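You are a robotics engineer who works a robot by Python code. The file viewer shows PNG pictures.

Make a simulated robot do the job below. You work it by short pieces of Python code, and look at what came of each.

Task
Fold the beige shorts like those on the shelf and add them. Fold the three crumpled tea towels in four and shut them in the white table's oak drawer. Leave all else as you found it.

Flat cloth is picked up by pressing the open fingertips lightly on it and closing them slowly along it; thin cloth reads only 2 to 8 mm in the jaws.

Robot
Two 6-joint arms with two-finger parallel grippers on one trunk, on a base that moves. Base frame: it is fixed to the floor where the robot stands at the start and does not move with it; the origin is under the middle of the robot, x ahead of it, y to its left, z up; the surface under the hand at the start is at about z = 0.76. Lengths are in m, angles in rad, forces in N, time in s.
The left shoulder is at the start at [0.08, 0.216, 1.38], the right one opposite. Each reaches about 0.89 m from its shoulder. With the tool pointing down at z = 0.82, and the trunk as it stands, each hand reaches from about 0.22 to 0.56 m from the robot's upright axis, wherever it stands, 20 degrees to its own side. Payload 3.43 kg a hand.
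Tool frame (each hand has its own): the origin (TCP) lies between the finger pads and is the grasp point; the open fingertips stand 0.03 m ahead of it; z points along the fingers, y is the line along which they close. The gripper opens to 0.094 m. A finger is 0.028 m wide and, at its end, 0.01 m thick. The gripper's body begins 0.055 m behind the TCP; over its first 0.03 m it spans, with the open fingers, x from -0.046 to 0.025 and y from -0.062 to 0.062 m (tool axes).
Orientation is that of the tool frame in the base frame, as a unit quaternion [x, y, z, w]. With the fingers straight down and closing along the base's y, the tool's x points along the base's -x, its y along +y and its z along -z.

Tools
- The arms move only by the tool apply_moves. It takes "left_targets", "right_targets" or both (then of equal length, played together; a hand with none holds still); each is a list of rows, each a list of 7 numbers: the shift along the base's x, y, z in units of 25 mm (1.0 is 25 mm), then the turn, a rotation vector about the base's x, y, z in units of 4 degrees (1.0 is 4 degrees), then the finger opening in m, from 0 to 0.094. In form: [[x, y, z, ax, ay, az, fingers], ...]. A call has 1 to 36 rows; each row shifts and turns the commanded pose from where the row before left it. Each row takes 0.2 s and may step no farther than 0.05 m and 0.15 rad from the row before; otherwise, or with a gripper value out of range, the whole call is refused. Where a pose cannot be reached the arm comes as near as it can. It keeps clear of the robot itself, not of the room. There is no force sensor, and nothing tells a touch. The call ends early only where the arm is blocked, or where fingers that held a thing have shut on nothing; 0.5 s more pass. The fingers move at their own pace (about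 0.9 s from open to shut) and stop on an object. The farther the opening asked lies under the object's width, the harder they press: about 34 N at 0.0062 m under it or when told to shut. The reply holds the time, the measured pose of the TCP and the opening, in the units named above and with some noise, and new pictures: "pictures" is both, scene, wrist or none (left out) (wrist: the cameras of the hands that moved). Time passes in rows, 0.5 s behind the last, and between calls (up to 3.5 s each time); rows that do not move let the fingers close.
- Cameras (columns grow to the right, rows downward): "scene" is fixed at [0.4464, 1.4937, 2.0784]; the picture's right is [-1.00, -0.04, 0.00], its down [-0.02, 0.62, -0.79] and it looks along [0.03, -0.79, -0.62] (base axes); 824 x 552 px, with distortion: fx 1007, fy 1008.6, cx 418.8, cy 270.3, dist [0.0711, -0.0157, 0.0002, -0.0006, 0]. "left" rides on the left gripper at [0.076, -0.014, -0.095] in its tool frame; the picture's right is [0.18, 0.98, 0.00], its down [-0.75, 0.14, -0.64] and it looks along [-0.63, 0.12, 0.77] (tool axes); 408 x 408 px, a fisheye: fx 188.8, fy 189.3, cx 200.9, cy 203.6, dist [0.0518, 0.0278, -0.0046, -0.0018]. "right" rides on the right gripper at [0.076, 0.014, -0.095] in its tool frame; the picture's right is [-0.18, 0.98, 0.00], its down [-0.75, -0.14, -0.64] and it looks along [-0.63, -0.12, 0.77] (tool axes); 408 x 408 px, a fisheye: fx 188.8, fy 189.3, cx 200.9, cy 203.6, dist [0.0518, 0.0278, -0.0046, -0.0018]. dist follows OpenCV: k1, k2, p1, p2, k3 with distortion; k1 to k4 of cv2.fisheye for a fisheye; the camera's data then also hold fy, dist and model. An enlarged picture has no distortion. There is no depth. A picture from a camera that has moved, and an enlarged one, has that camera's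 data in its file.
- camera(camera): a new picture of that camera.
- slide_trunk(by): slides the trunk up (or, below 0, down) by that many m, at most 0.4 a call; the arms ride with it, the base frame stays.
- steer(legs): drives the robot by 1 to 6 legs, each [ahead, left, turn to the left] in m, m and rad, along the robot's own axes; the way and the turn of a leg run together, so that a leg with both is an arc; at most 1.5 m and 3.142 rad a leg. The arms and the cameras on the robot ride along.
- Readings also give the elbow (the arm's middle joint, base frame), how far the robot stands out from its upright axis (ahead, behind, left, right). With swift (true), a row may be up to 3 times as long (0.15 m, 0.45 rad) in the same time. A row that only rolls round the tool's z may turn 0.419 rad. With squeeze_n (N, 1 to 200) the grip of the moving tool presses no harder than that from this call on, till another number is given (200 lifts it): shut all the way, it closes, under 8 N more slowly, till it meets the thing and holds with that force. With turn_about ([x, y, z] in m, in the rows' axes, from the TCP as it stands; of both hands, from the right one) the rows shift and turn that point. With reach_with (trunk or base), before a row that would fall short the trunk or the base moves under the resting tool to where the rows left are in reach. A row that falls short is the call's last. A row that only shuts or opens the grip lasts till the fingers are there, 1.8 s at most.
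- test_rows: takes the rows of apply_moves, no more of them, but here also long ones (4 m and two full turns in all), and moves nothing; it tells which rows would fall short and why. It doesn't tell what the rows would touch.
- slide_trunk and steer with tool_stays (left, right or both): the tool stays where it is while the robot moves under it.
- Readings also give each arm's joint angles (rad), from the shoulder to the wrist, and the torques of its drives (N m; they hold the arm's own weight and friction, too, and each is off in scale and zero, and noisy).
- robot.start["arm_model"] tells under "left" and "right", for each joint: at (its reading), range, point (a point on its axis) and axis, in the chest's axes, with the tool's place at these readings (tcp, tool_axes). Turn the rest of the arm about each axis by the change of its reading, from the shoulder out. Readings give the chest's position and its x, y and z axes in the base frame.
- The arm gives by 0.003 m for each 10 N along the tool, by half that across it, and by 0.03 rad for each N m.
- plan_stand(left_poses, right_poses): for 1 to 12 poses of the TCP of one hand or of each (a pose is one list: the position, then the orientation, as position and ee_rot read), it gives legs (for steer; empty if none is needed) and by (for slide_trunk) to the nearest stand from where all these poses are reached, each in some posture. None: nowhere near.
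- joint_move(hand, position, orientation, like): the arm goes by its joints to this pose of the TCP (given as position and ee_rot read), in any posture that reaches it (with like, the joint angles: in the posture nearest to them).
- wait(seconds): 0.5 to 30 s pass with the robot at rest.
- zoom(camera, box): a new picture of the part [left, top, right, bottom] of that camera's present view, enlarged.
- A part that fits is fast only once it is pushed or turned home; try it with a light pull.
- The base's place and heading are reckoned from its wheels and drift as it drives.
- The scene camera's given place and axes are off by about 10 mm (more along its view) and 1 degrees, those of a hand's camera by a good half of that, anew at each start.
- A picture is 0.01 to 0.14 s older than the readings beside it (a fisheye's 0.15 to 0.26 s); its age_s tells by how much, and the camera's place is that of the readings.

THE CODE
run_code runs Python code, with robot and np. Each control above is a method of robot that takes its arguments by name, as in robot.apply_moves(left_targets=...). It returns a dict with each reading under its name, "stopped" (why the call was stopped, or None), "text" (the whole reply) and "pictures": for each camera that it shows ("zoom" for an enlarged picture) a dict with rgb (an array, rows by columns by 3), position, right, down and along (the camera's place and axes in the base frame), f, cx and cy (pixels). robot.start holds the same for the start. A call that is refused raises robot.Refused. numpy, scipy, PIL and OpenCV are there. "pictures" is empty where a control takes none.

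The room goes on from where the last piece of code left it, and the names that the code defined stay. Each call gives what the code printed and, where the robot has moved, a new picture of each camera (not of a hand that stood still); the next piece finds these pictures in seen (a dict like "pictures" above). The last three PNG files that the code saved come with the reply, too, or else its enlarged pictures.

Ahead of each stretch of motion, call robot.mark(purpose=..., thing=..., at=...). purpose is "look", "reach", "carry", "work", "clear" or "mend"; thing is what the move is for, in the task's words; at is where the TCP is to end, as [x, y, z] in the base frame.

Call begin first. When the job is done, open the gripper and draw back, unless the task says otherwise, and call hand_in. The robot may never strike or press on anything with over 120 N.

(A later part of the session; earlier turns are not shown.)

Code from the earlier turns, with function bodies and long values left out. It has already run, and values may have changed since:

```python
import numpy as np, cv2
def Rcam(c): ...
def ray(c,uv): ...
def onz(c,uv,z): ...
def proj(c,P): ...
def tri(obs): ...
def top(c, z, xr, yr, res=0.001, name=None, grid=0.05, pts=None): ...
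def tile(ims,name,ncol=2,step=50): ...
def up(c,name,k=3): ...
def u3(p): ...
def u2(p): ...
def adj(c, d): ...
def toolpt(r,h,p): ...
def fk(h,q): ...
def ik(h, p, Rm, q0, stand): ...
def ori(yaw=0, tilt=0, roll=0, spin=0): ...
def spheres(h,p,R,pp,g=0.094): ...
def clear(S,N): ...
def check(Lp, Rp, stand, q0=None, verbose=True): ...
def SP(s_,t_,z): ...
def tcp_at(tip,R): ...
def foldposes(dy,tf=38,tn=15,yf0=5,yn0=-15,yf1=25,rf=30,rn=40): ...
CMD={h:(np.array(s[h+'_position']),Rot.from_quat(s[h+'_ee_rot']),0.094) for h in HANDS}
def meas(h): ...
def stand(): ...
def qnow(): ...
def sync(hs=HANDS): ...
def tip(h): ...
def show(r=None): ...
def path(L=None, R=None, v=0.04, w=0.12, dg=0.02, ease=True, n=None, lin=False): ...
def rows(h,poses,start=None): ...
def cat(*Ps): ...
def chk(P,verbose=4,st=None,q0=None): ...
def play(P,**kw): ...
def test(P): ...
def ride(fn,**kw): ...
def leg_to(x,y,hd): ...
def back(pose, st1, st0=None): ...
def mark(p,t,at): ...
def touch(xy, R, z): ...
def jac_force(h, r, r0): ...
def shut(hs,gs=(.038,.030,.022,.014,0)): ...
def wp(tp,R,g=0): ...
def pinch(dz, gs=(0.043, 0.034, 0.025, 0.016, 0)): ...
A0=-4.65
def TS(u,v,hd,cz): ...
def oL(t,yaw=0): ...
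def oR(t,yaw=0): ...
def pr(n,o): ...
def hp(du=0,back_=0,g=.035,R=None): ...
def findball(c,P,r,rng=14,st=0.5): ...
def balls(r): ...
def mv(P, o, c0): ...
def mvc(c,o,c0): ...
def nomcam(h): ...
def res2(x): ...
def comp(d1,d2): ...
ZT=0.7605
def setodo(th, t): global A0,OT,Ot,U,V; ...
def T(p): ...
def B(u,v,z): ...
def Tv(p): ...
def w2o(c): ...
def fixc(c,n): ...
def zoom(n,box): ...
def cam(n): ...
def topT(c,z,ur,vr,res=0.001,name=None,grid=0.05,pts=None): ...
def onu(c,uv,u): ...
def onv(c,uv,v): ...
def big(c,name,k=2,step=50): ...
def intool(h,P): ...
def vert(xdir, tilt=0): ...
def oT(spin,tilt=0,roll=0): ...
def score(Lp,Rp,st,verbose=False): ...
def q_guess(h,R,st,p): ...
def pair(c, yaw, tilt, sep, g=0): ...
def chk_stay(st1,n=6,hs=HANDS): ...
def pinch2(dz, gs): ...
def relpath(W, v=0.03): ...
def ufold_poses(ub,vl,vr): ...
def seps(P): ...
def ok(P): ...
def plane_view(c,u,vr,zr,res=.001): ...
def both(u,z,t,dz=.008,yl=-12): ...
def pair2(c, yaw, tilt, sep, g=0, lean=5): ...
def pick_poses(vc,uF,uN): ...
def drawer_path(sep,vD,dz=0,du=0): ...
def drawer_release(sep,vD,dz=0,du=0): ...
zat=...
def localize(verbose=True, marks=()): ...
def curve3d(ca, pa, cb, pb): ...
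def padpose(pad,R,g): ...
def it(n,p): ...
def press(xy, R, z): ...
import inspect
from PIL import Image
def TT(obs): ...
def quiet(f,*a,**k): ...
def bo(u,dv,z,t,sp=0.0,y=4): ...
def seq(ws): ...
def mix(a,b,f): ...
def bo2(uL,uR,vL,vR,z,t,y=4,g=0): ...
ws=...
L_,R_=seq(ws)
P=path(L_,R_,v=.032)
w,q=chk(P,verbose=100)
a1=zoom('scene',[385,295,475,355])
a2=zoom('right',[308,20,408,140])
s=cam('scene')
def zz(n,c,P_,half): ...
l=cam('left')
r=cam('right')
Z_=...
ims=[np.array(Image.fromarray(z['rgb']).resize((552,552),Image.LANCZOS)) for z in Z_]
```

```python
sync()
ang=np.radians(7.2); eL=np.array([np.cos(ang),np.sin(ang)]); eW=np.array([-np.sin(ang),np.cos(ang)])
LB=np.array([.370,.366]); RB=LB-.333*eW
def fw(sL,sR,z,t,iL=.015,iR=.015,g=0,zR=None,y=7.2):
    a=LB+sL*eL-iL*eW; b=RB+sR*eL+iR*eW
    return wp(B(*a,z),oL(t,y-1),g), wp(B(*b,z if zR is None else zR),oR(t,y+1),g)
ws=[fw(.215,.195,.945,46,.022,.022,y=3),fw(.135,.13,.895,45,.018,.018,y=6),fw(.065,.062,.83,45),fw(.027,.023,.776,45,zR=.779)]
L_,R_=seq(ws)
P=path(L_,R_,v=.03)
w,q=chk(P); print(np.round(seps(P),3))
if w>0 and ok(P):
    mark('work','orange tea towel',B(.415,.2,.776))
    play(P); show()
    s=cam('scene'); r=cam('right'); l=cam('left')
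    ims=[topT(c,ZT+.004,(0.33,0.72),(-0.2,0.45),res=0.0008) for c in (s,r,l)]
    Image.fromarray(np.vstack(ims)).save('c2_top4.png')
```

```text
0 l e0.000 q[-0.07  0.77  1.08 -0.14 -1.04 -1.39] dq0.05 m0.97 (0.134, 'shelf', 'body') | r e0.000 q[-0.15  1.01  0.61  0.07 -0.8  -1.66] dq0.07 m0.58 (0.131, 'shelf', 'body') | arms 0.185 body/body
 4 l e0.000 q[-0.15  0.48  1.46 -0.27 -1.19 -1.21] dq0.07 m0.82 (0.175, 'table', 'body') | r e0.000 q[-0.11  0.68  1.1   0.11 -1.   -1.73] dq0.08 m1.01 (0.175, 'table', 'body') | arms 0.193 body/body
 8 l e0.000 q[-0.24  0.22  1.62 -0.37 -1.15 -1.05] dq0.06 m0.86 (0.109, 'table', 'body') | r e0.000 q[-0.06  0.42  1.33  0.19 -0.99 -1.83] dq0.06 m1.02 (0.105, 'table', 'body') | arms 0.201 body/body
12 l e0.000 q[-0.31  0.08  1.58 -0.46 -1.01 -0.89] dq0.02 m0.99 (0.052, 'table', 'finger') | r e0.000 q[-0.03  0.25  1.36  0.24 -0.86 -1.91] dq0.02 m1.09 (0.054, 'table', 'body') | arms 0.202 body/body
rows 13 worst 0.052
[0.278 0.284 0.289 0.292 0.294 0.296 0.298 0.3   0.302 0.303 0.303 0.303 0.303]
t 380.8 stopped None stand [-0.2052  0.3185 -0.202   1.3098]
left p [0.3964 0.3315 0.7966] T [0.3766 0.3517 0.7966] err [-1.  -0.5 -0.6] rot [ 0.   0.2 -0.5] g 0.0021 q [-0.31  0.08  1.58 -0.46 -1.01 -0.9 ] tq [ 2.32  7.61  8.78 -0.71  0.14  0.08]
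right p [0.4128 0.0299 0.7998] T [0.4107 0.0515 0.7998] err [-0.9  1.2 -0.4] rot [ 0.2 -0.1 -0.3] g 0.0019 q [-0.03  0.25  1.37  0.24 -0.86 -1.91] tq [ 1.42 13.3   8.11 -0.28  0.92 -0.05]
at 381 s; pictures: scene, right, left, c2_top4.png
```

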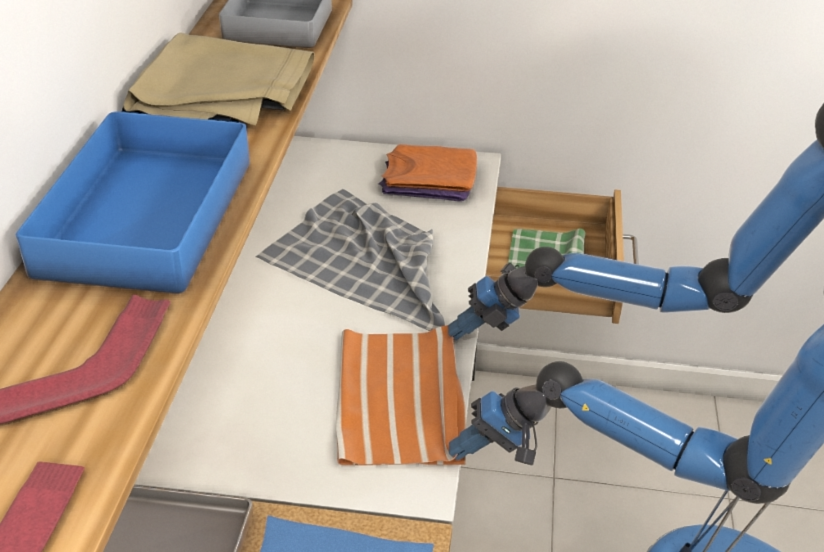

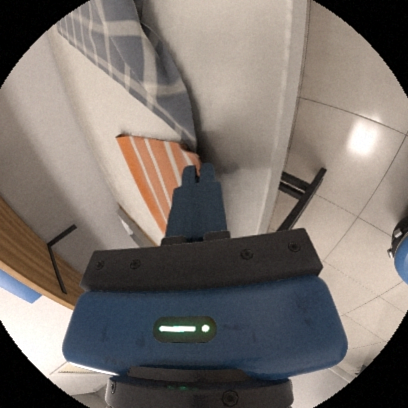

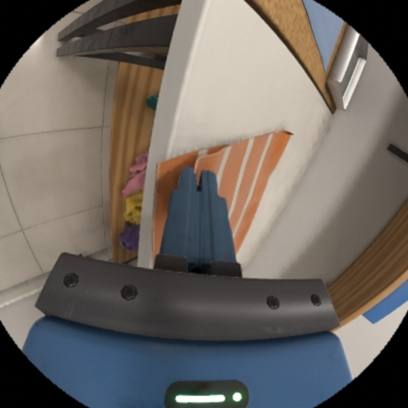

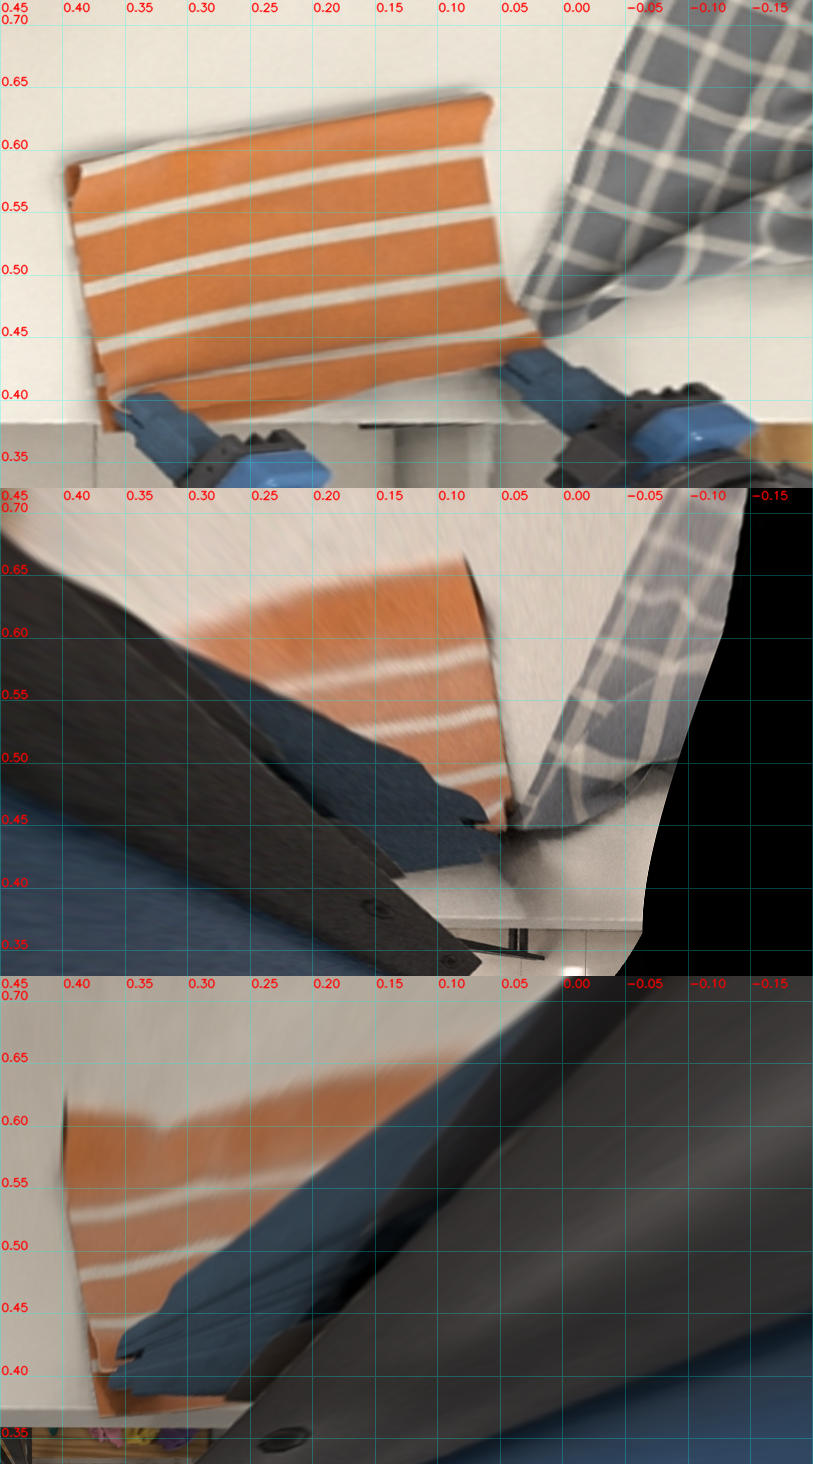

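```python
a1=zoom('scene',[395,310,485,470]); Image.fromarray(a1['rgb']).save('c2_zs5.png')
a2=zoom('right',[165,120,235,190]); a3=zoom('left',[150,125,240,215])
Image.fromarray(np.hstack([a2['rgb'],a3['rgb']])).resize((1400,700),Image.LANCZOS).save('c2_zr5.png')
a1=zoom('scene',[415,305,475,345]); Image.fromarray(a1['rgb']).save('c2_zs6.png')
```

```text
at 381 s; pictures: c2_zs5.png, c2_zr5.png, c2_zs6.png
```

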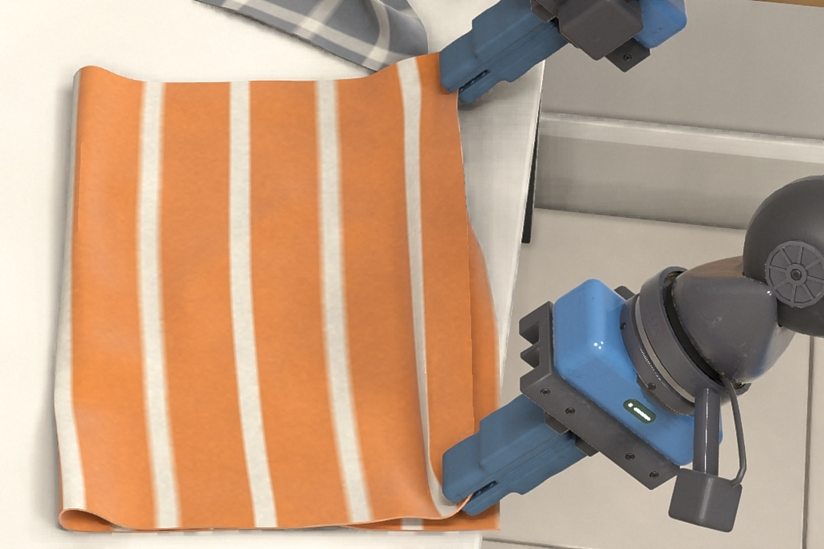

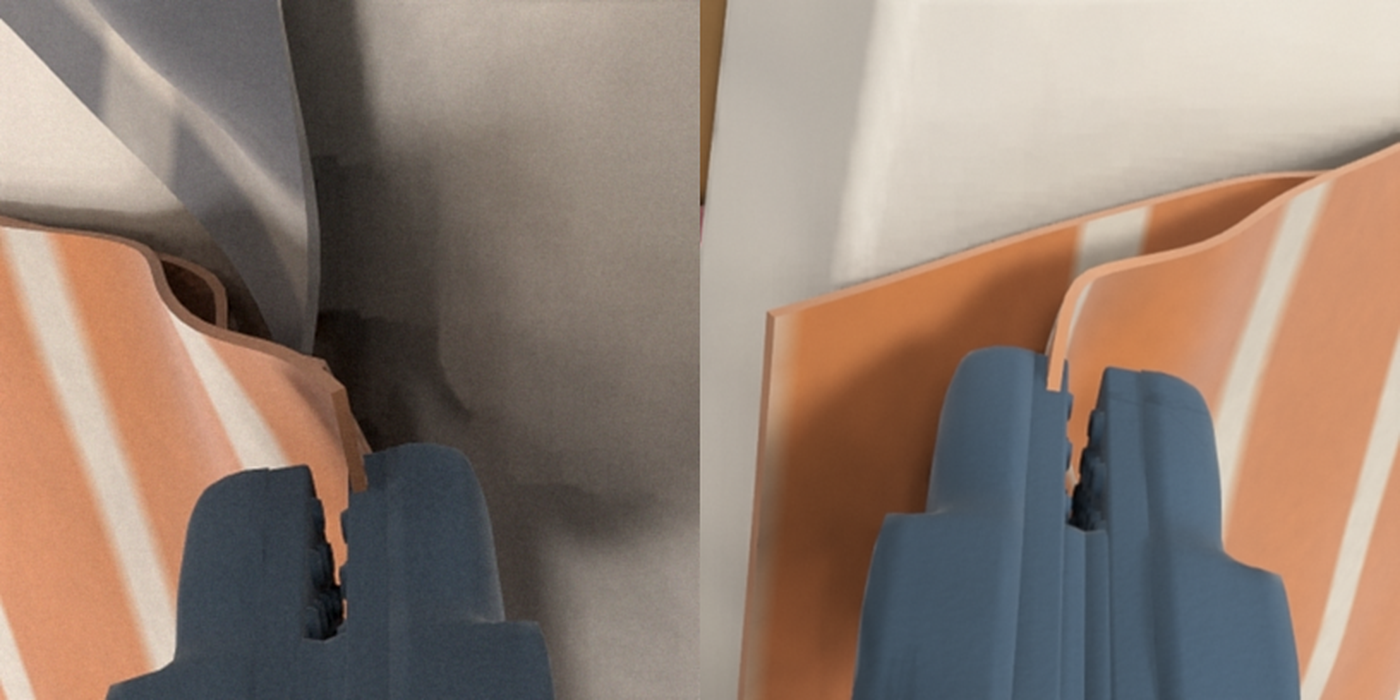

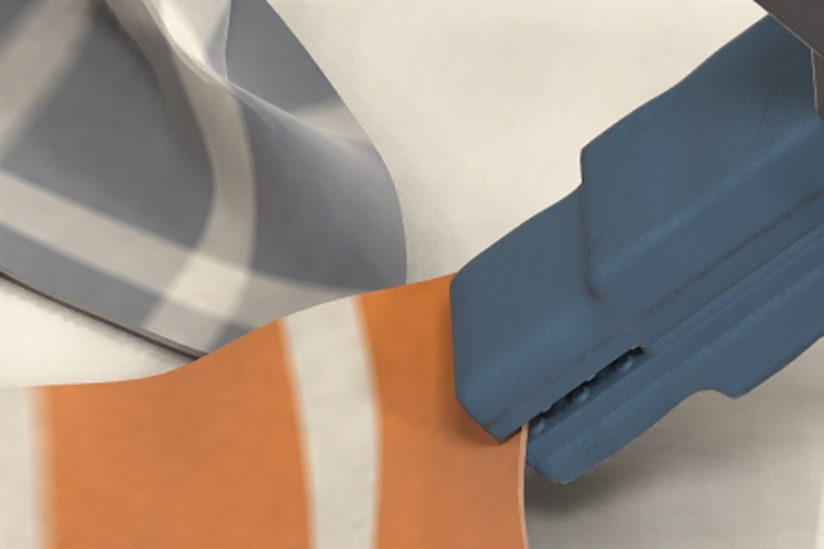

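```python
mark('clear','orange tea towel',B(.38,.1,.83))
def opened(h,g): return (CMD[h][0],CMD[h][1],g)
print(CMD['left'][2] if len(CMD['left'])>2 else None)
P={h:[opened(h,.016)] for h in ('left','right')}
play(P)
def backoff(h,d,g,dz=0):
    p,R=CMD[h][0],CMD[h][1]
    return (p-d*R.apply([0,0,1])+np.array([0,0,dz]),R,g)
L_=[backoff('left',.03,.016),wp(B(.365,.31,.84),oL(45,-2),.016)]
R_=[backoff('right',.03,.016),wp(B(.40,.0,.84),oR(42,8),.03)]
P=path(L_,R_,v=.03)
w,q=chk(P,verbose=100)
if w>0:
    play(P); show()
    s=cam('scene'); r=cam('right'); l=cam('left')
    ims=[topT(c,ZT+.004,(0.33,0.72),(-0.2,0.45),res=0.0008) for c in (s,r)]
    Image.fromarray(np.vstack(ims)).save('c2_top5.png')
    a1=zoom('scene',[395,310,485,470]); Image.fromarray(a1['rgb']).save('c2_zs7.png')
    a2=zz('right',r,B(.45,.045,.77),35); Image.fromarray(a2['rgb']).resize((816,816),Image.LANCZOS).save('c2_zr7.png')
```

```text
0.0
 0 l e0.000 q[-0.32  0.06  1.63 -0.46 -1.04 -0.89] dq0.05 m0.94 (0.06, 'table', 'finger') | r e0.000 q[-0.03  0.23  1.42  0.23 -0.89 -1.9 ] dq0.06 m1.10 (0.056, 'table', 'finger') | arms 0.202 body/body
 4 l e0.000 q[-0.4   0.04  1.83 -0.38 -1.18 -1.04] dq0.02 m0.74 (0.121, 'table', 'finger') | r e0.000 q[ 0.09  0.22  1.62  0.27 -1.16 -1.97] dq0.03 m0.85 (0.108, 'table', 'finger') | arms 0.223 body/body
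rows 5 worst 0.056
t 384.2 stopped None stand [-0.2052  0.3185 -0.202   1.3097]
left p [0.3614 0.2921 0.8614] T [0.344  0.3103 0.8614] err [ 0.1 -0.5  0.2] rot [-0.   0.2 -0.1] g 0.016 q [-0.41  0.04  1.83 -0.38 -1.18 -1.04] tq [ 1.02  7.27  9.22 -0.37  0.9   0.08]
right p [ 0.3792 -0.0258  0.8619] T [ 0.3804 -0.006   0.8619] err [ 0.1 -3.3 -0.4] rot [-0.1 -0.1 -0.1] g 0.0309 q [ 0.1   0.22  1.62  0.28 -1.16 -1.98] tq [-0.15 13.36  7.87  0.32  0.84 -0.05]
at 384 s; pictures: scene, right, left, c2_top5.png, c2_zs7.png, c2_zr7.png
```

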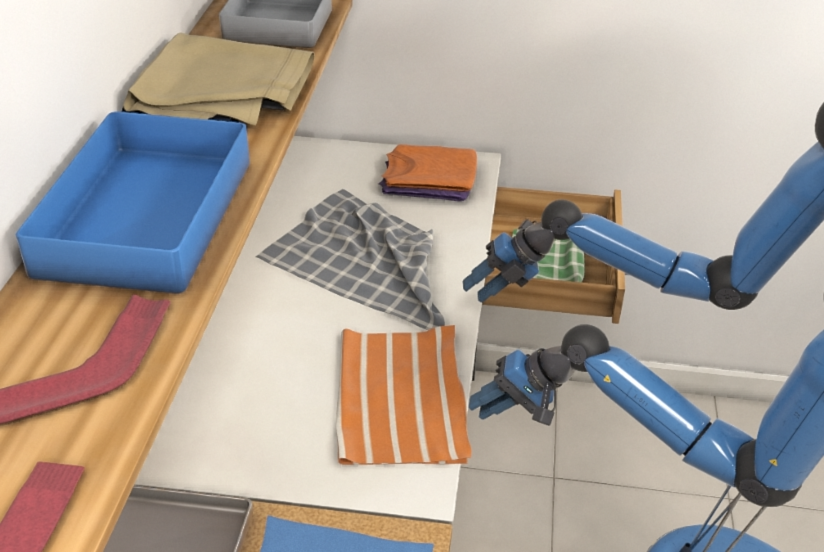

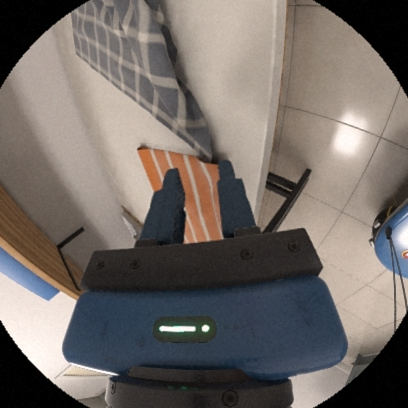

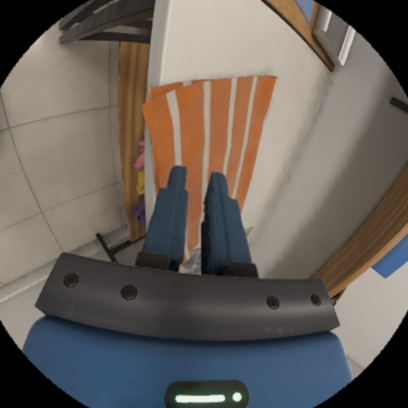

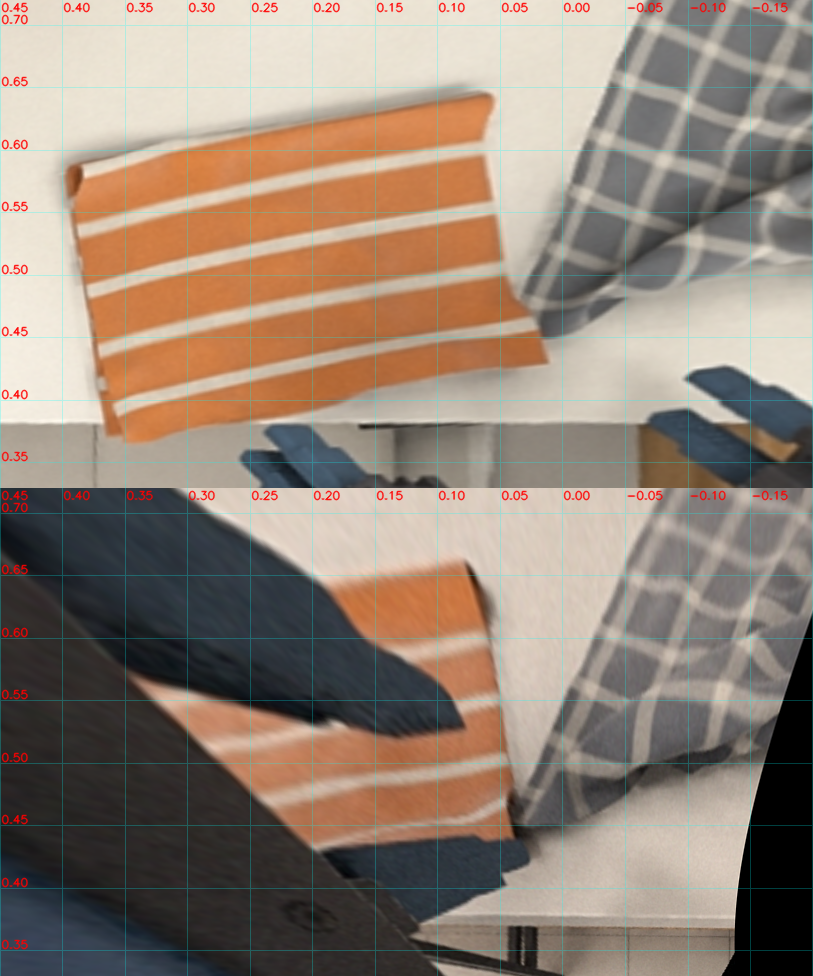

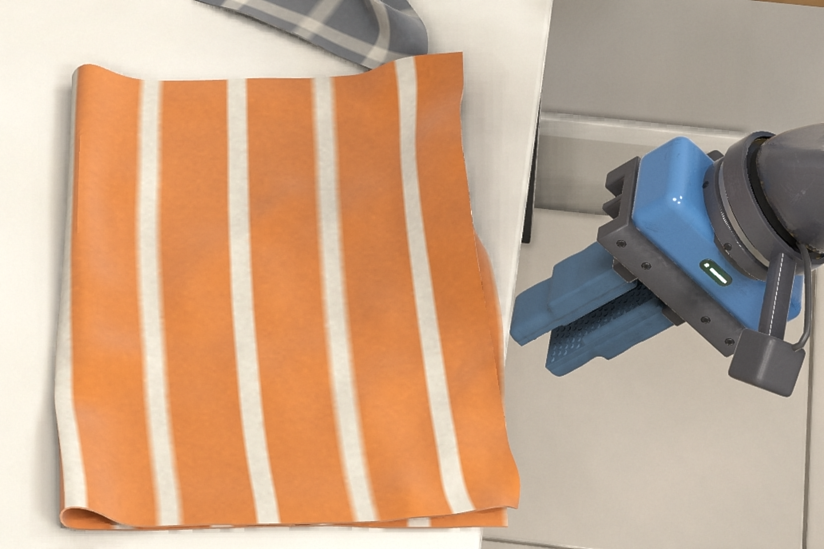

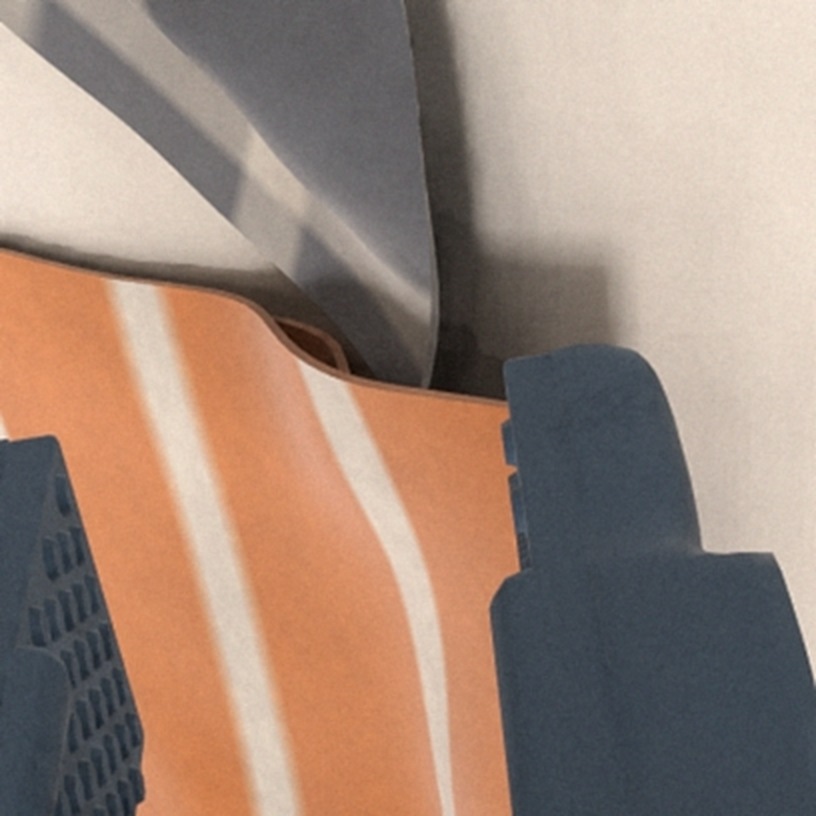

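```python
r=cam('right'); s=cam('scene')
zs=zoom('scene',[400,285,460,335]); zr=zoom('right',[160,95,230,170])
Image.fromarray(zs['rgb']).save('c2_zs8.png'); Image.fromarray(zr['rgb']).resize((816,816),Image.LANCZOS).save('c2_zr8.png')
stP=TS(-.106,.303,-28.8,1.31)
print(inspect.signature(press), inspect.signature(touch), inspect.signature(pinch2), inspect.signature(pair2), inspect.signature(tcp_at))
RL=oL(28,-55); RR=oR(14,35)
for RR in (oR(12,35),oR(16,30),ori(A0,15,0,-55) ):
    print(np.round(Tv(RR.apply([0,0,1])),2),np.round(Tv(RR.apply([0,1,0])),2),np.round(Tv(RR.apply([1,0,0])),2))
    Lp=[wp(B(.487,.078,.765),RL,0)]*2; Rp=[wp(B(.478,-.005,.765),RR,.05),wp(B(.373,-.007,.78),RR,0)]
    print(score(Lp,Rp,stP,True))
```

```text
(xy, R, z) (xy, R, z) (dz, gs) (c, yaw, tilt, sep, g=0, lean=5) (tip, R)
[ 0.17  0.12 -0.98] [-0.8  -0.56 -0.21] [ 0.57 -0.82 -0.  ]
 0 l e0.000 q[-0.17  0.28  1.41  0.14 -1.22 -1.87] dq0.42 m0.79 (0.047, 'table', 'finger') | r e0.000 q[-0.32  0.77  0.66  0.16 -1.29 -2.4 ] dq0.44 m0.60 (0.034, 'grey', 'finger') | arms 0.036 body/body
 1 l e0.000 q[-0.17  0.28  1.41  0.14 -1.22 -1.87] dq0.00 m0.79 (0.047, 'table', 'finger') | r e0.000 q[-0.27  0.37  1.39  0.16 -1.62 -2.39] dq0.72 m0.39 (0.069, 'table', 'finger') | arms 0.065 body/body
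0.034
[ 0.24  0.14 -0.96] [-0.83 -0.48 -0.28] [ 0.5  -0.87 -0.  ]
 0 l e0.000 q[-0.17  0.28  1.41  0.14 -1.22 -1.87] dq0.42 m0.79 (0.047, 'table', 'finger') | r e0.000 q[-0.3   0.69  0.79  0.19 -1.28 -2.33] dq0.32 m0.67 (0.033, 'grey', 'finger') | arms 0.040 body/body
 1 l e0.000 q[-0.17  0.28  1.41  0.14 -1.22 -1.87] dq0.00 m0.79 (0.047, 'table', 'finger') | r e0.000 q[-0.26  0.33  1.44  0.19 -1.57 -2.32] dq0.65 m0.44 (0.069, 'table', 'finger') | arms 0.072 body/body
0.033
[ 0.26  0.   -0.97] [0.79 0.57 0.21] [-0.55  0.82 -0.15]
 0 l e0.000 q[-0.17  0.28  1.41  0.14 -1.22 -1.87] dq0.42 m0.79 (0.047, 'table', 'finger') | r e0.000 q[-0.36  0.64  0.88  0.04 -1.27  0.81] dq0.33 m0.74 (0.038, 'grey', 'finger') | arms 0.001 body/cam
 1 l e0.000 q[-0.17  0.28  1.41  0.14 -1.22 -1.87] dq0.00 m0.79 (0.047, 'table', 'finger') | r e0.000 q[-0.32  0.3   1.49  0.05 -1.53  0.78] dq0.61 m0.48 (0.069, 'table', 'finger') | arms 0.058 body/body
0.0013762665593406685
at 384 s; pictures: c2_zs8.png, c2_zr8.png
```

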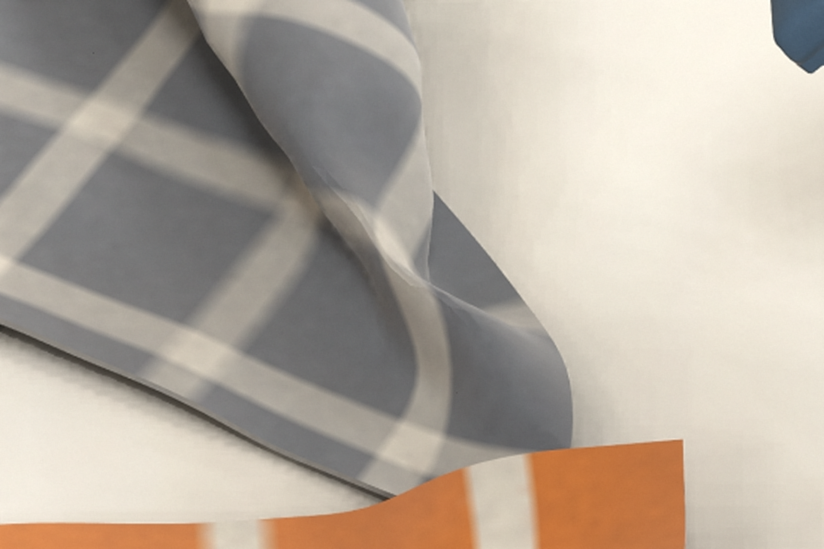

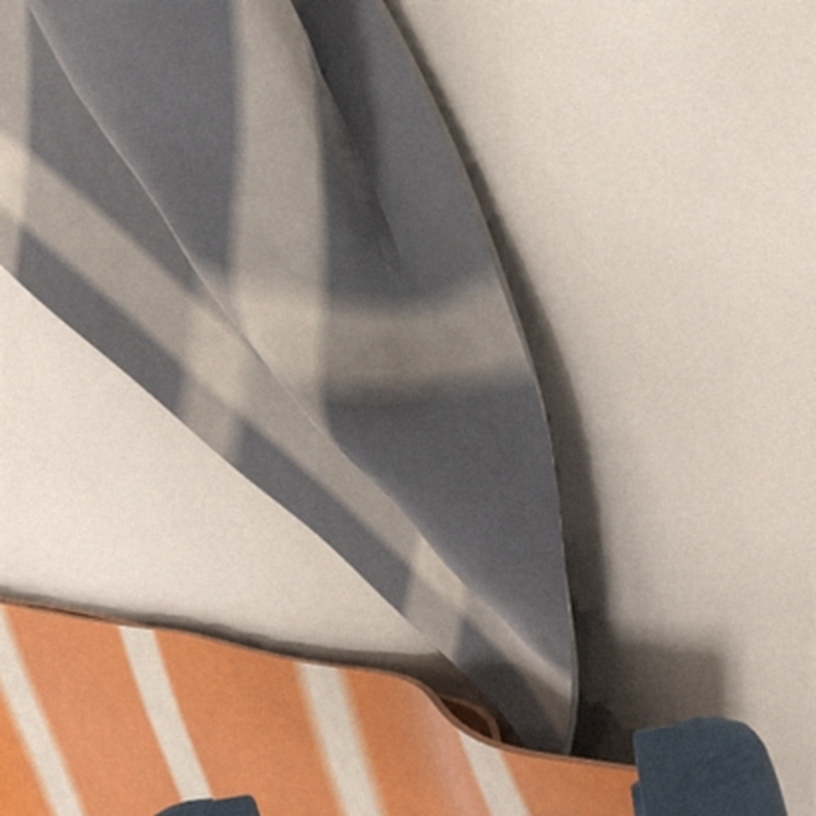

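```python
k=408/816
for nm,a,b in [('cross',(420,450),(440,600)),('nearedge',(522,312),(512,320)),('ridge',(420,282),(262,355)),('cross2',(185,360),(215,405))]:
    print(nm,TT([(zs,a),(zr,(b[0]*k,b[1]*k))]))
for a in [(435,192),(560,360),(395,497),(0,325)]:
    print(a,np.round(T(onz(zs,a,ZT+.003)),3))
for b in [(385,0),(500,260),(575,650),(440,655),(0,270)]:
    print(b,np.round(T(onz(zr,(b[0]*k,b[1]*k),ZT+.003)),3))
```

```text
cross (array([0.4744, 0.0242, 0.7652]), array([0.0009, 0.0009]))
nearedge (array([ 0.4599, -0.0172,  0.7639]), array([0.002, 0.002]))
ridge (array([ 0.4822, -0.0115,  0.7787]), array([0.0039, 0.0039]))
cross2 (array([0.5195, 0.0058, 0.7643]), array([0.0015, 0.0015]))
(435, 192) [[ 0.482 -0.051  0.764]]
(560, 360) [[ 0.453 -0.007  0.764]]
(395, 497) [[0.478 0.035 0.764]]
(0, 325) [[ 0.556 -0.001  0.764]]
(385, 0) [[ 0.474 -0.049  0.764]]
(500, 260) [[ 0.459 -0.024  0.764]]
(575, 650) [[0.45  0.026 0.764]]
(440, 655) [[0.476 0.035 0.764]]
(0, 270) [[ 0.566 -0.005  0.764]]
at 384 s; pictures: none, as the robot has not moved
```

```python
RL=oL(28,-55); RR=oR(4,30)
Hm=np.array([.391,.201]); y0=7.5
RF2=oL(0,-89.99+y0); RN2=ori(A0+y0,5,0,0)
pF=Hm+.212*eL; pN=Hm+.009*eL
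def Q(c,yaw,t,sep=.2):
    a=pair2(c,yaw,t,sep); return a
print(type(Q(B(.5,.2,.8),-88,3)), len(Q(B(.5,.2,.8),-88,3)))
for st in [TS(-.106,.303,-28.8,1.31),TS(-.07,.30,-29,1.31),TS(-.06,.29,-30,1.31),TS(-.06,.32,-32,1.31)]:
    Lp=[wp(B(.487,.078,.765),RL,0)]*2; Rp=[wp(B(.482,-.008,.765),RR,.05),wp(B(.373,-.007,.78),RR,0)]
    a=quiet(score,Lp,Rp,st)
    b=quiet(score,[wp(B(*pF,.765),RF2,.07)],[wp(B(*pN,.765),RN2,.07)],st)
    cm=(pF+pN)/2
    ws=[Q(B(*cm,.81),-81,3),Q(B(cm[0]-.005,cm[1]-.01,.865),-74,14),Q(B(cm[0]-.03,cm[1]-.05,.92),-58,27),Q(B(.43,.03,.93),-34,27)]
    c=quiet(score,[w[0] for w in ws],[w[1] for w in ws],st)
    print(np.round(T([st[0],st[1],0])[:2],3),round(a,3),round(b,3),round(c,3))
```

```text
<class 'tuple'> 2
[-0.106  0.303] -0.016 0.033 0.023
[-0.07  0.3 ] 0.03 0.032 0.015
[-0.06  0.29] 0.03 0.029 0.013
[-0.06  0.32] 0.03 0.037 0.017
at 384 s; pictures: none, as the robot has not moved
```

```python
stP=TS(-.065,.315,-31.5,1.31)
mark('mend','grey tea towel',B(.482,-.008,.80))
print(quiet(score,[CMD['left']],[CMD['right']],stP))
r_=ride(robot.steer,legs=[leg_to(*stP[:3])],tool_stays='both')
localize(); sync(); show()
L_=[wp(B(.43,.17,.835),oL(34,-35),0.003),wp(B(.487,.08,.795),RL,0)]
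R_=[wp(B(.45,-.012,.84),oR(20,20),.048),wp(B(.482,-.008,.81),RR,.056)]
P=path(L_,R_,v=.035)
w,q=chk(P)
```

```text
0.038678110874917904
localize 3 [-0.0026 -0.0022  0.0047] [ 0.2  0.3  0.  -0.4 -0.6  0.2] total -1.21
t 388.1 stopped None stand [-0.0443  0.3184 -0.623   1.3097]
left p [0.3632 0.2854 0.8611] T [0.3437 0.3032 0.8611] err [0. 0. 0.] rot [0. 0. 0.] g 0.016 q [-0.5  -0.53  2.31 -0.66 -1.35 -0.55] tq [ 0.77 -0.06  8.69 -0.61  0.48  0.04]
right p [ 0.3769 -0.032   0.8621] T [ 0.3775 -0.0127  0.8621] err [0. 0. 0.] rot [0. 0. 0.] g 0.0309 q [-0.24  0.06  1.83  0.31 -1.23 -2.02] tq [ 0.48 10.85  7.85  0.46  0.72 -0.1 ]
 0 l e0.000 q[-0.46 -0.52  2.31 -0.61 -1.32 -0.64] dq0.08 m0.26 (0.119, 'table', 'finger') | r e0.000 q[-0.25  0.09  1.81  0.3  -1.27 -2.02] dq0.04 m0.74 (0.109, 'table', 'finger') | arms 0.220 body/body
 4 l e0.000 q[-0.26 -0.23  2.16 -0.18 -1.34 -1.29] dq0.15 m0.40 (0.113, 'table', 'finger') | r e0.000 q[-0.3   0.38  1.53  0.22 -1.55 -2.11] dq0.09 m0.46 (0.104, 'grey', 'finger') | arms 0.159 body/body
 8 l e0.000 q[-0.19  0.13  1.72  0.08 -1.36 -1.74] dq0.14 m0.65 (0.083, 'table', 'finger') | r e0.000 q[-0.38  0.69  0.98  0.06 -1.59 -2.26] dq0.16 m0.42 (0.069, 'grey', 'finger') | arms 0.048 body/body
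 9 l e0.000 q[-0.18  0.17  1.65  0.1  -1.34 -1.78] dq0.07 m0.66 (0.077, 'table', 'finger') | r e0.000 q[-0.39  0.73  0.89  0.05 -1.57 -2.27] dq0.09 m0.44 (0.065, 'grey', 'finger') | arms 0.036 body/body
rows 10 worst 0.036
at 388 s; pictures: scene, right, left
```

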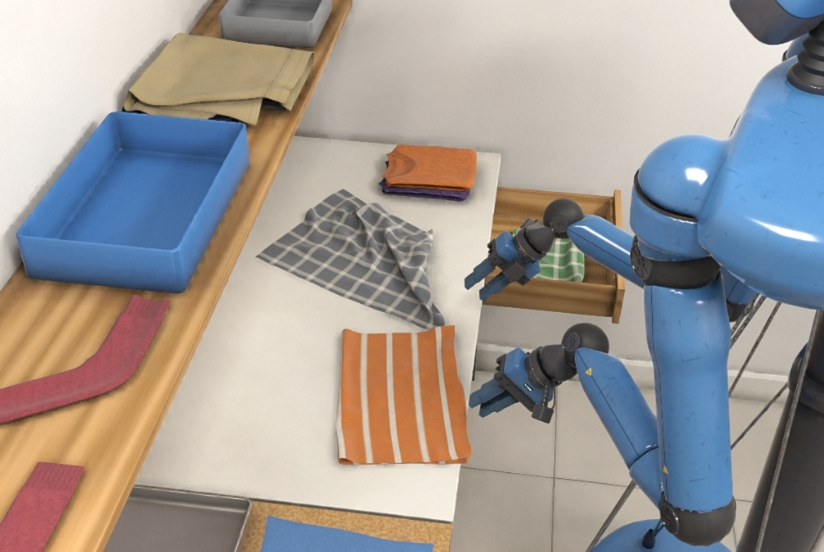

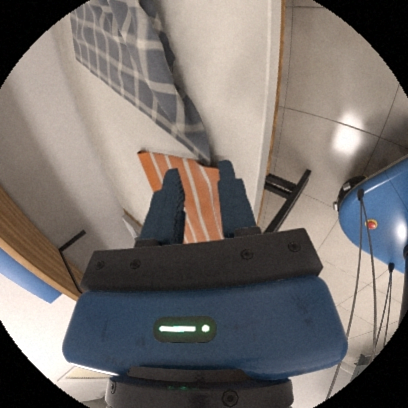

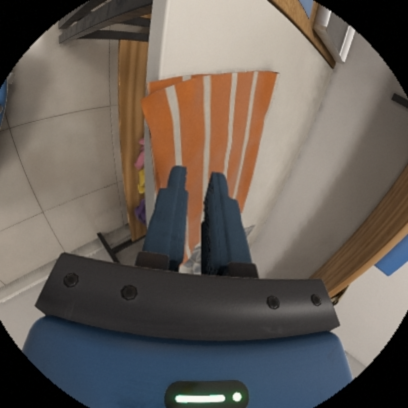

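```python
play(P); show()
r=cam('right'); l=cam('left'); s=cam('scene')
ims=[topT(c,ZT+.003,(0.40,0.60),(-0.12,0.16),res=0.0004,pts=None) for c in (r,l)]
Image.fromarray(np.vstack(ims)).save('c2_top6.png')
a2=zz('right',r,B(.47,.02,.77),55); a3=zz('left',l,B(.47,.04,.77),55)
Image.fromarray(np.hstack([a2['rgb'],a3['rgb']])).resize((1400,700),Image.LANCZOS).save('c2_zr9.png')
pp=press((.487,.08),RL,.7605); print(T(pp[0]) if isinstance(pp,tuple) else pp, T(CMD['left'][0]))
tt=touch((.487,.08),RL,.7605); print(T(tt[0]) if isinstance(tt,tuple) else tt)
print(T(wp(B(.487,.08,.7605),RL,0)[0]))
```

```text
t 390.7 stopped None stand [-0.0443  0.3184 -0.623   1.3097]
left p [0.4842 0.0651 0.8212] T [0.4784 0.0911 0.8212] err [-0.5 -0.4 -0.3] rot [ 0.  -0.2 -0.1] g 0.0 q [-0.19  0.18  1.65  0.1  -1.34 -1.78] tq [ 0.31  8.83  9.47 -0.06  0.75  0.1 ]
right p [ 0.48   -0.0357  0.8396] T [ 0.4806 -0.0098  0.8396] err [ 0.4 -0.8 -0.3] rot [ 0.2 -0.2  0.1] g 0.0559 q [-0.38  0.73  0.9   0.05 -1.57 -2.28] tq [ 0.44 19.59  7.63  0.17  0.06 -0.04]
[0.4834 0.0859 0.7903] [0.4789 0.0915 0.8215]
[0.4796 0.092  0.787 ]
[0.4789 0.0915 0.787 ]
at 391 s; pictures: scene, right, left, c2_top6.png, c2_zr9.png
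```

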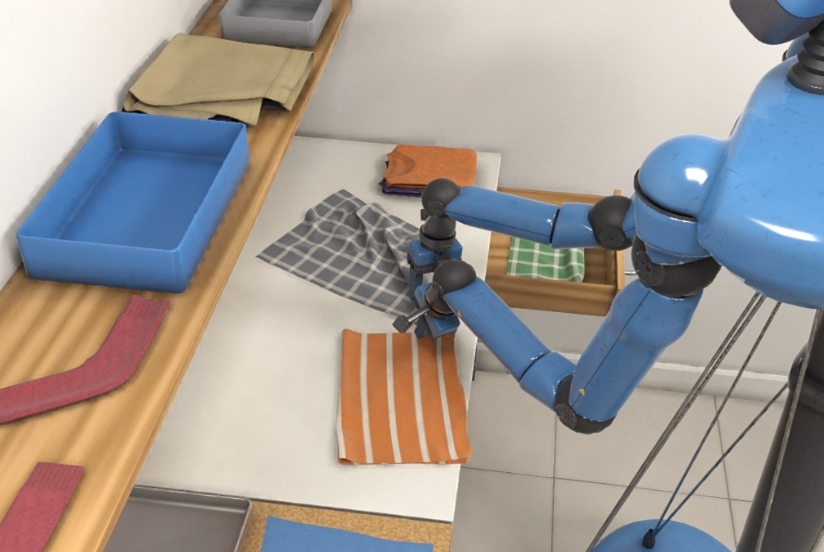

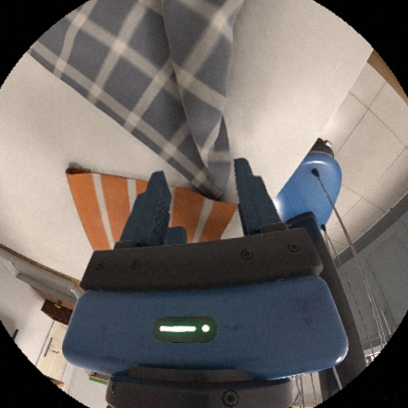

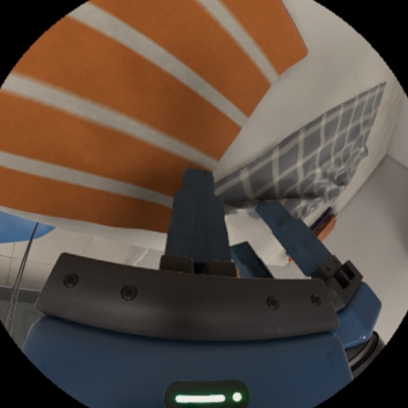

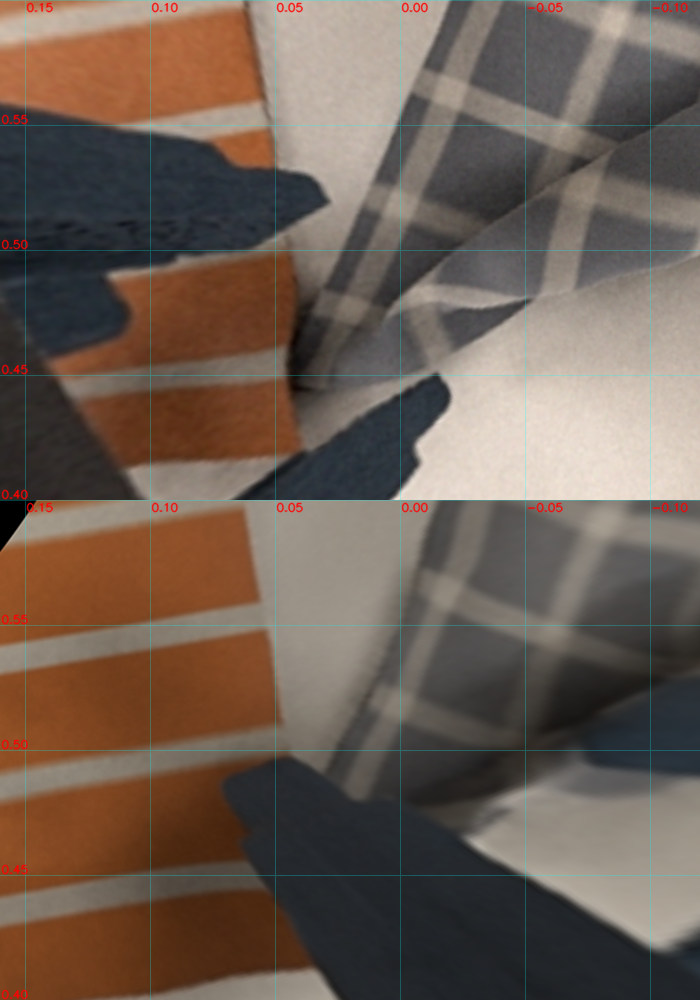

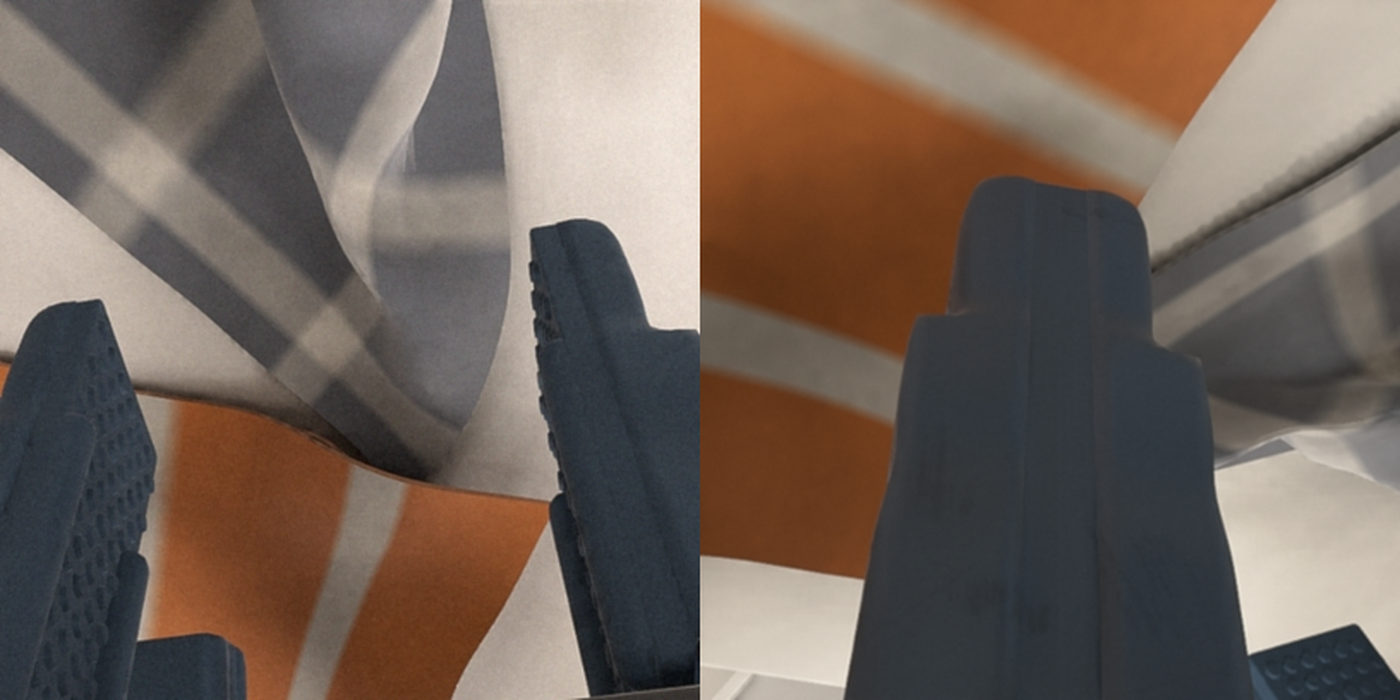

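```python
mark('mend','grey tea towel',B(.482,-.008,.762))
pl=press((.482,.078),RL,.7598)
print(len(pl),pl[2])
P=path([pl],[wp(B(.482,-.008,.7622),RR,.056)],v=.018)
w,q=chk(P,verbose=100)
play(P)
P={'right':[wp(B(.482,-.008,.7622),RR,g) for g in (.035,0.0)]}
play(P); show()
r=cam('right'); a2=zz('right',r,tip('right'),55)
Image.fromarray(a2['rgb']).resize((700,700),Image.LANCZOS).save('c2_zr10.png')
```

```text
3 0.7895734667910475
Traceback (most recent call last):
  File "code216", line 4, in <module>
    P=path([pl],[wp(B(.482,-.008,.7622),RR,.056)],v=.018)
  File "code14", line 26, in path
    d=[max(max(np.linalg.norm(a[i+1][0]-a[i][0])/v_[i],(a[i+1][1]*a[i][1].inv()).magnitude()/w,abs(a[i+1][2]-a[i][2])/dg,1e-3) for a in W.values()) for i in range(m-1)]
       ~~~^^^^^^^^^^^^^^^^^^^^^^^^^^^^^^^^^^^^^^^^^^^^^^^^^^^^^^^^^^^^^^^^^^^^^^^^^^^^^^^^^^^^^^^^^^^^^^^^^^^^^^^^^^^^^^^^^^^^^^^^^^^^^^^^^^^^^^^^^
  File "code14", line 26, in <genexpr>
    d=[max(max(np.linalg.norm(a[i+1][0]-a[i][0])/v_[i],(a[i+1][1]*a[i][1].inv()).magnitude()/w,abs(a[i+1][2]-a[i][2])/dg,1e-3) for a in W.values()) for i in range(m-1)]
                                                        ~~~~~~~~~^~~~~~~~~~~~~~
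TypeError: unsupported operand type(s) for *: 'float' and 'scipy.spatial.transform._rotation.Rotation'
at 391 s; pictures: none, as the robot has not moved
```

```python
pl=(press((.482,.078),RL,.7598),RL,0.0)
print(T(pl[0]))
P=path([pl],[wp(B(.482,-.008,.7622),RR,.056)],v=.018)
w,q=chk(P,verbose=100)
if w>0:
    play(P)
    P={'right':[wp(B(.482,-.008,.7622),RR,g) for g in (.035,0.0)]}
    play(P); show()
    r=cam('right'); a2=zz('right',r,tip('right'),55)
    Image.fromarray(a2['rgb']).resize((700,700),Image.LANCZOS).save('c2_zr10.png')
```

```text
[0.4714 0.1094 0.7896]
 0 l e0.000 q[-0.18  0.17  1.65  0.1  -1.34 -1.79] dq0.01 m0.67 (0.073, 'table', 'finger') | r e0.000 q[-0.39  0.73  0.87  0.05 -1.55 -2.27] dq0.03 m0.46 (0.06, 'grey', 'finger') | arms 0.037 body/body
 4 l e0.000 q[-0.16  0.12  1.62  0.11 -1.26 -1.81] dq0.01 m0.74 (0.045, 'table', 'finger') | r e0.000 q[-0.39  0.77  0.67  0.05 -1.39 -2.28] dq0.03 m0.62 (0.03, 'grey', 'finger') | arms 0.048 body/body
rows 5 worst 0.03
t 394.2 stopped None stand [-0.0443  0.3184 -0.623   1.3098]
left p [0.4782 0.0828 0.7929] T [0.4713 0.1083 0.7929] err [-0.2 -1.1  3.3] rot [-0.4 -0.3 -0.1] g 0.0 q [-0.17  0.12  1.63  0.11 -1.26 -1.8 ] tq [ 1.07  5.77  5.16 -0.28 -0.35  0.06]
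right p [ 0.4791 -0.0352  0.7925] T [ 0.4797 -0.0094  0.7925] err [-0.5 -0.3  0.4] rot [0.  0.  0.1] g 0.0027 q [-0.38  0.77  0.68  0.05 -1.39 -2.29] tq [ 0.96 19.21  6.41  0.02  0.1  -0.13]
at 394 s; pictures: scene, right, left, c2_zr10.png
```

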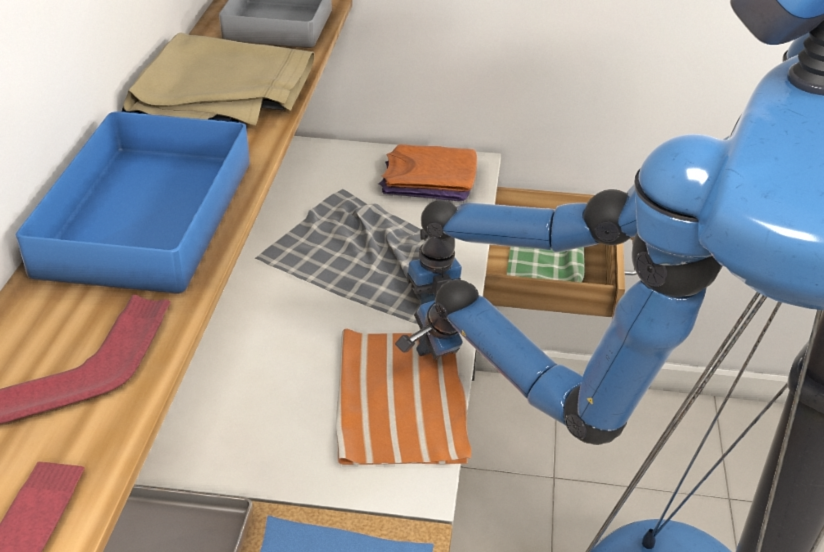

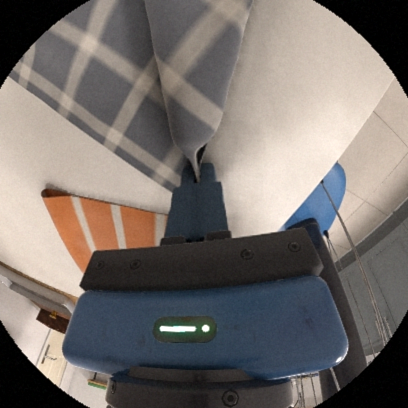

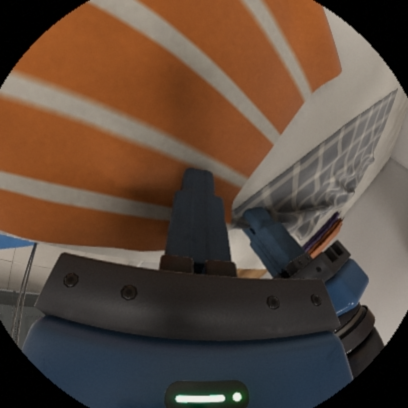

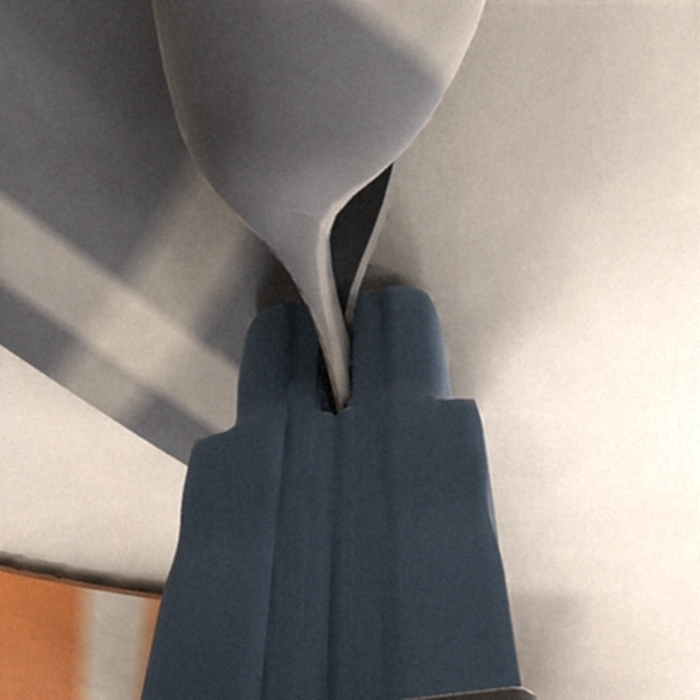

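```python
mark('mend','grey tea towel',B(.413,-.034,.772))
pl2=(pl[0]-np.array([0,0,.0022]),RL,0.0)
P=path([pl2,pl2,pl2],[wp(B(.462,-.014,.770),RR,0),wp(B(.427,-.012,.772),RR,0),wp(B(.415,-.033,.772),RR,0)],v=.012)
w,q=chk(P,verbose=100)
if w>0:
    play(P); show()
    r=cam('right'); l=cam('left'); a2=zz('right',r,B(.44,.03,.77),60); a3=zz('left',l,B(.44,.03,.77),50)
    Image.fromarray(np.hstack([a2['rgb'],a3['rgb']])).resize((1400,700),Image.LANCZOS).save('c2_zr11.png')
    a1=zoom('scene',[395,290,485,380]); Image.fromarray(a1['rgb']).save('c2_zs11.png')
```

```text
0 l e0.000 q[-0.16  0.12  1.62  0.11 -1.26 -1.81] dq0.01 m0.75 (0.044, 'table', 'finger') | r e0.000 q[-0.38  0.75  0.72  0.05 -1.41 -2.28] dq0.04 m0.60 (0.023, 'grey', 'finger') | arms 0.051 body/body
 8 l e0.000 q[-0.16  0.12  1.62  0.11 -1.26 -1.81] dq0.00 m0.75 (0.043, 'table', 'finger') | r e0.000 q[-0.32  0.51  1.16  0.05 -1.62 -2.34] dq0.01 m0.39 (0.059, 'table', 'finger') | arms 0.080 body/body
rows 9 worst 0.023
t 396.4 stopped None stand [-0.0442  0.3184 -0.623   1.3097]
left p [0.4778 0.0822 0.7927] T [0.4709 0.1077 0.7927] err [-0.6 -1.7  5.3] rot [-0.8 -0.4 -0.1] g 0.0 q [-0.17  0.12  1.62  0.12 -1.25 -1.8 ] tq [ 3.22  4.08  2.69 -0.87 -0.76  0.02]
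right p [ 0.4113 -0.054   0.8013] T [ 0.4132 -0.0324  0.8013] err [ 0.1  1.6 -0.6] rot [ 0.2 -0.1 -0.1] g 0.0029 q [-0.31  0.51  1.16  0.05 -1.62 -2.34] tq [ 3.26 16.91  7.3  -1.16 -0.44 -0.22]
at 396 s; pictures: scene, right, c2_zr11.png, c2_zs11.png
```

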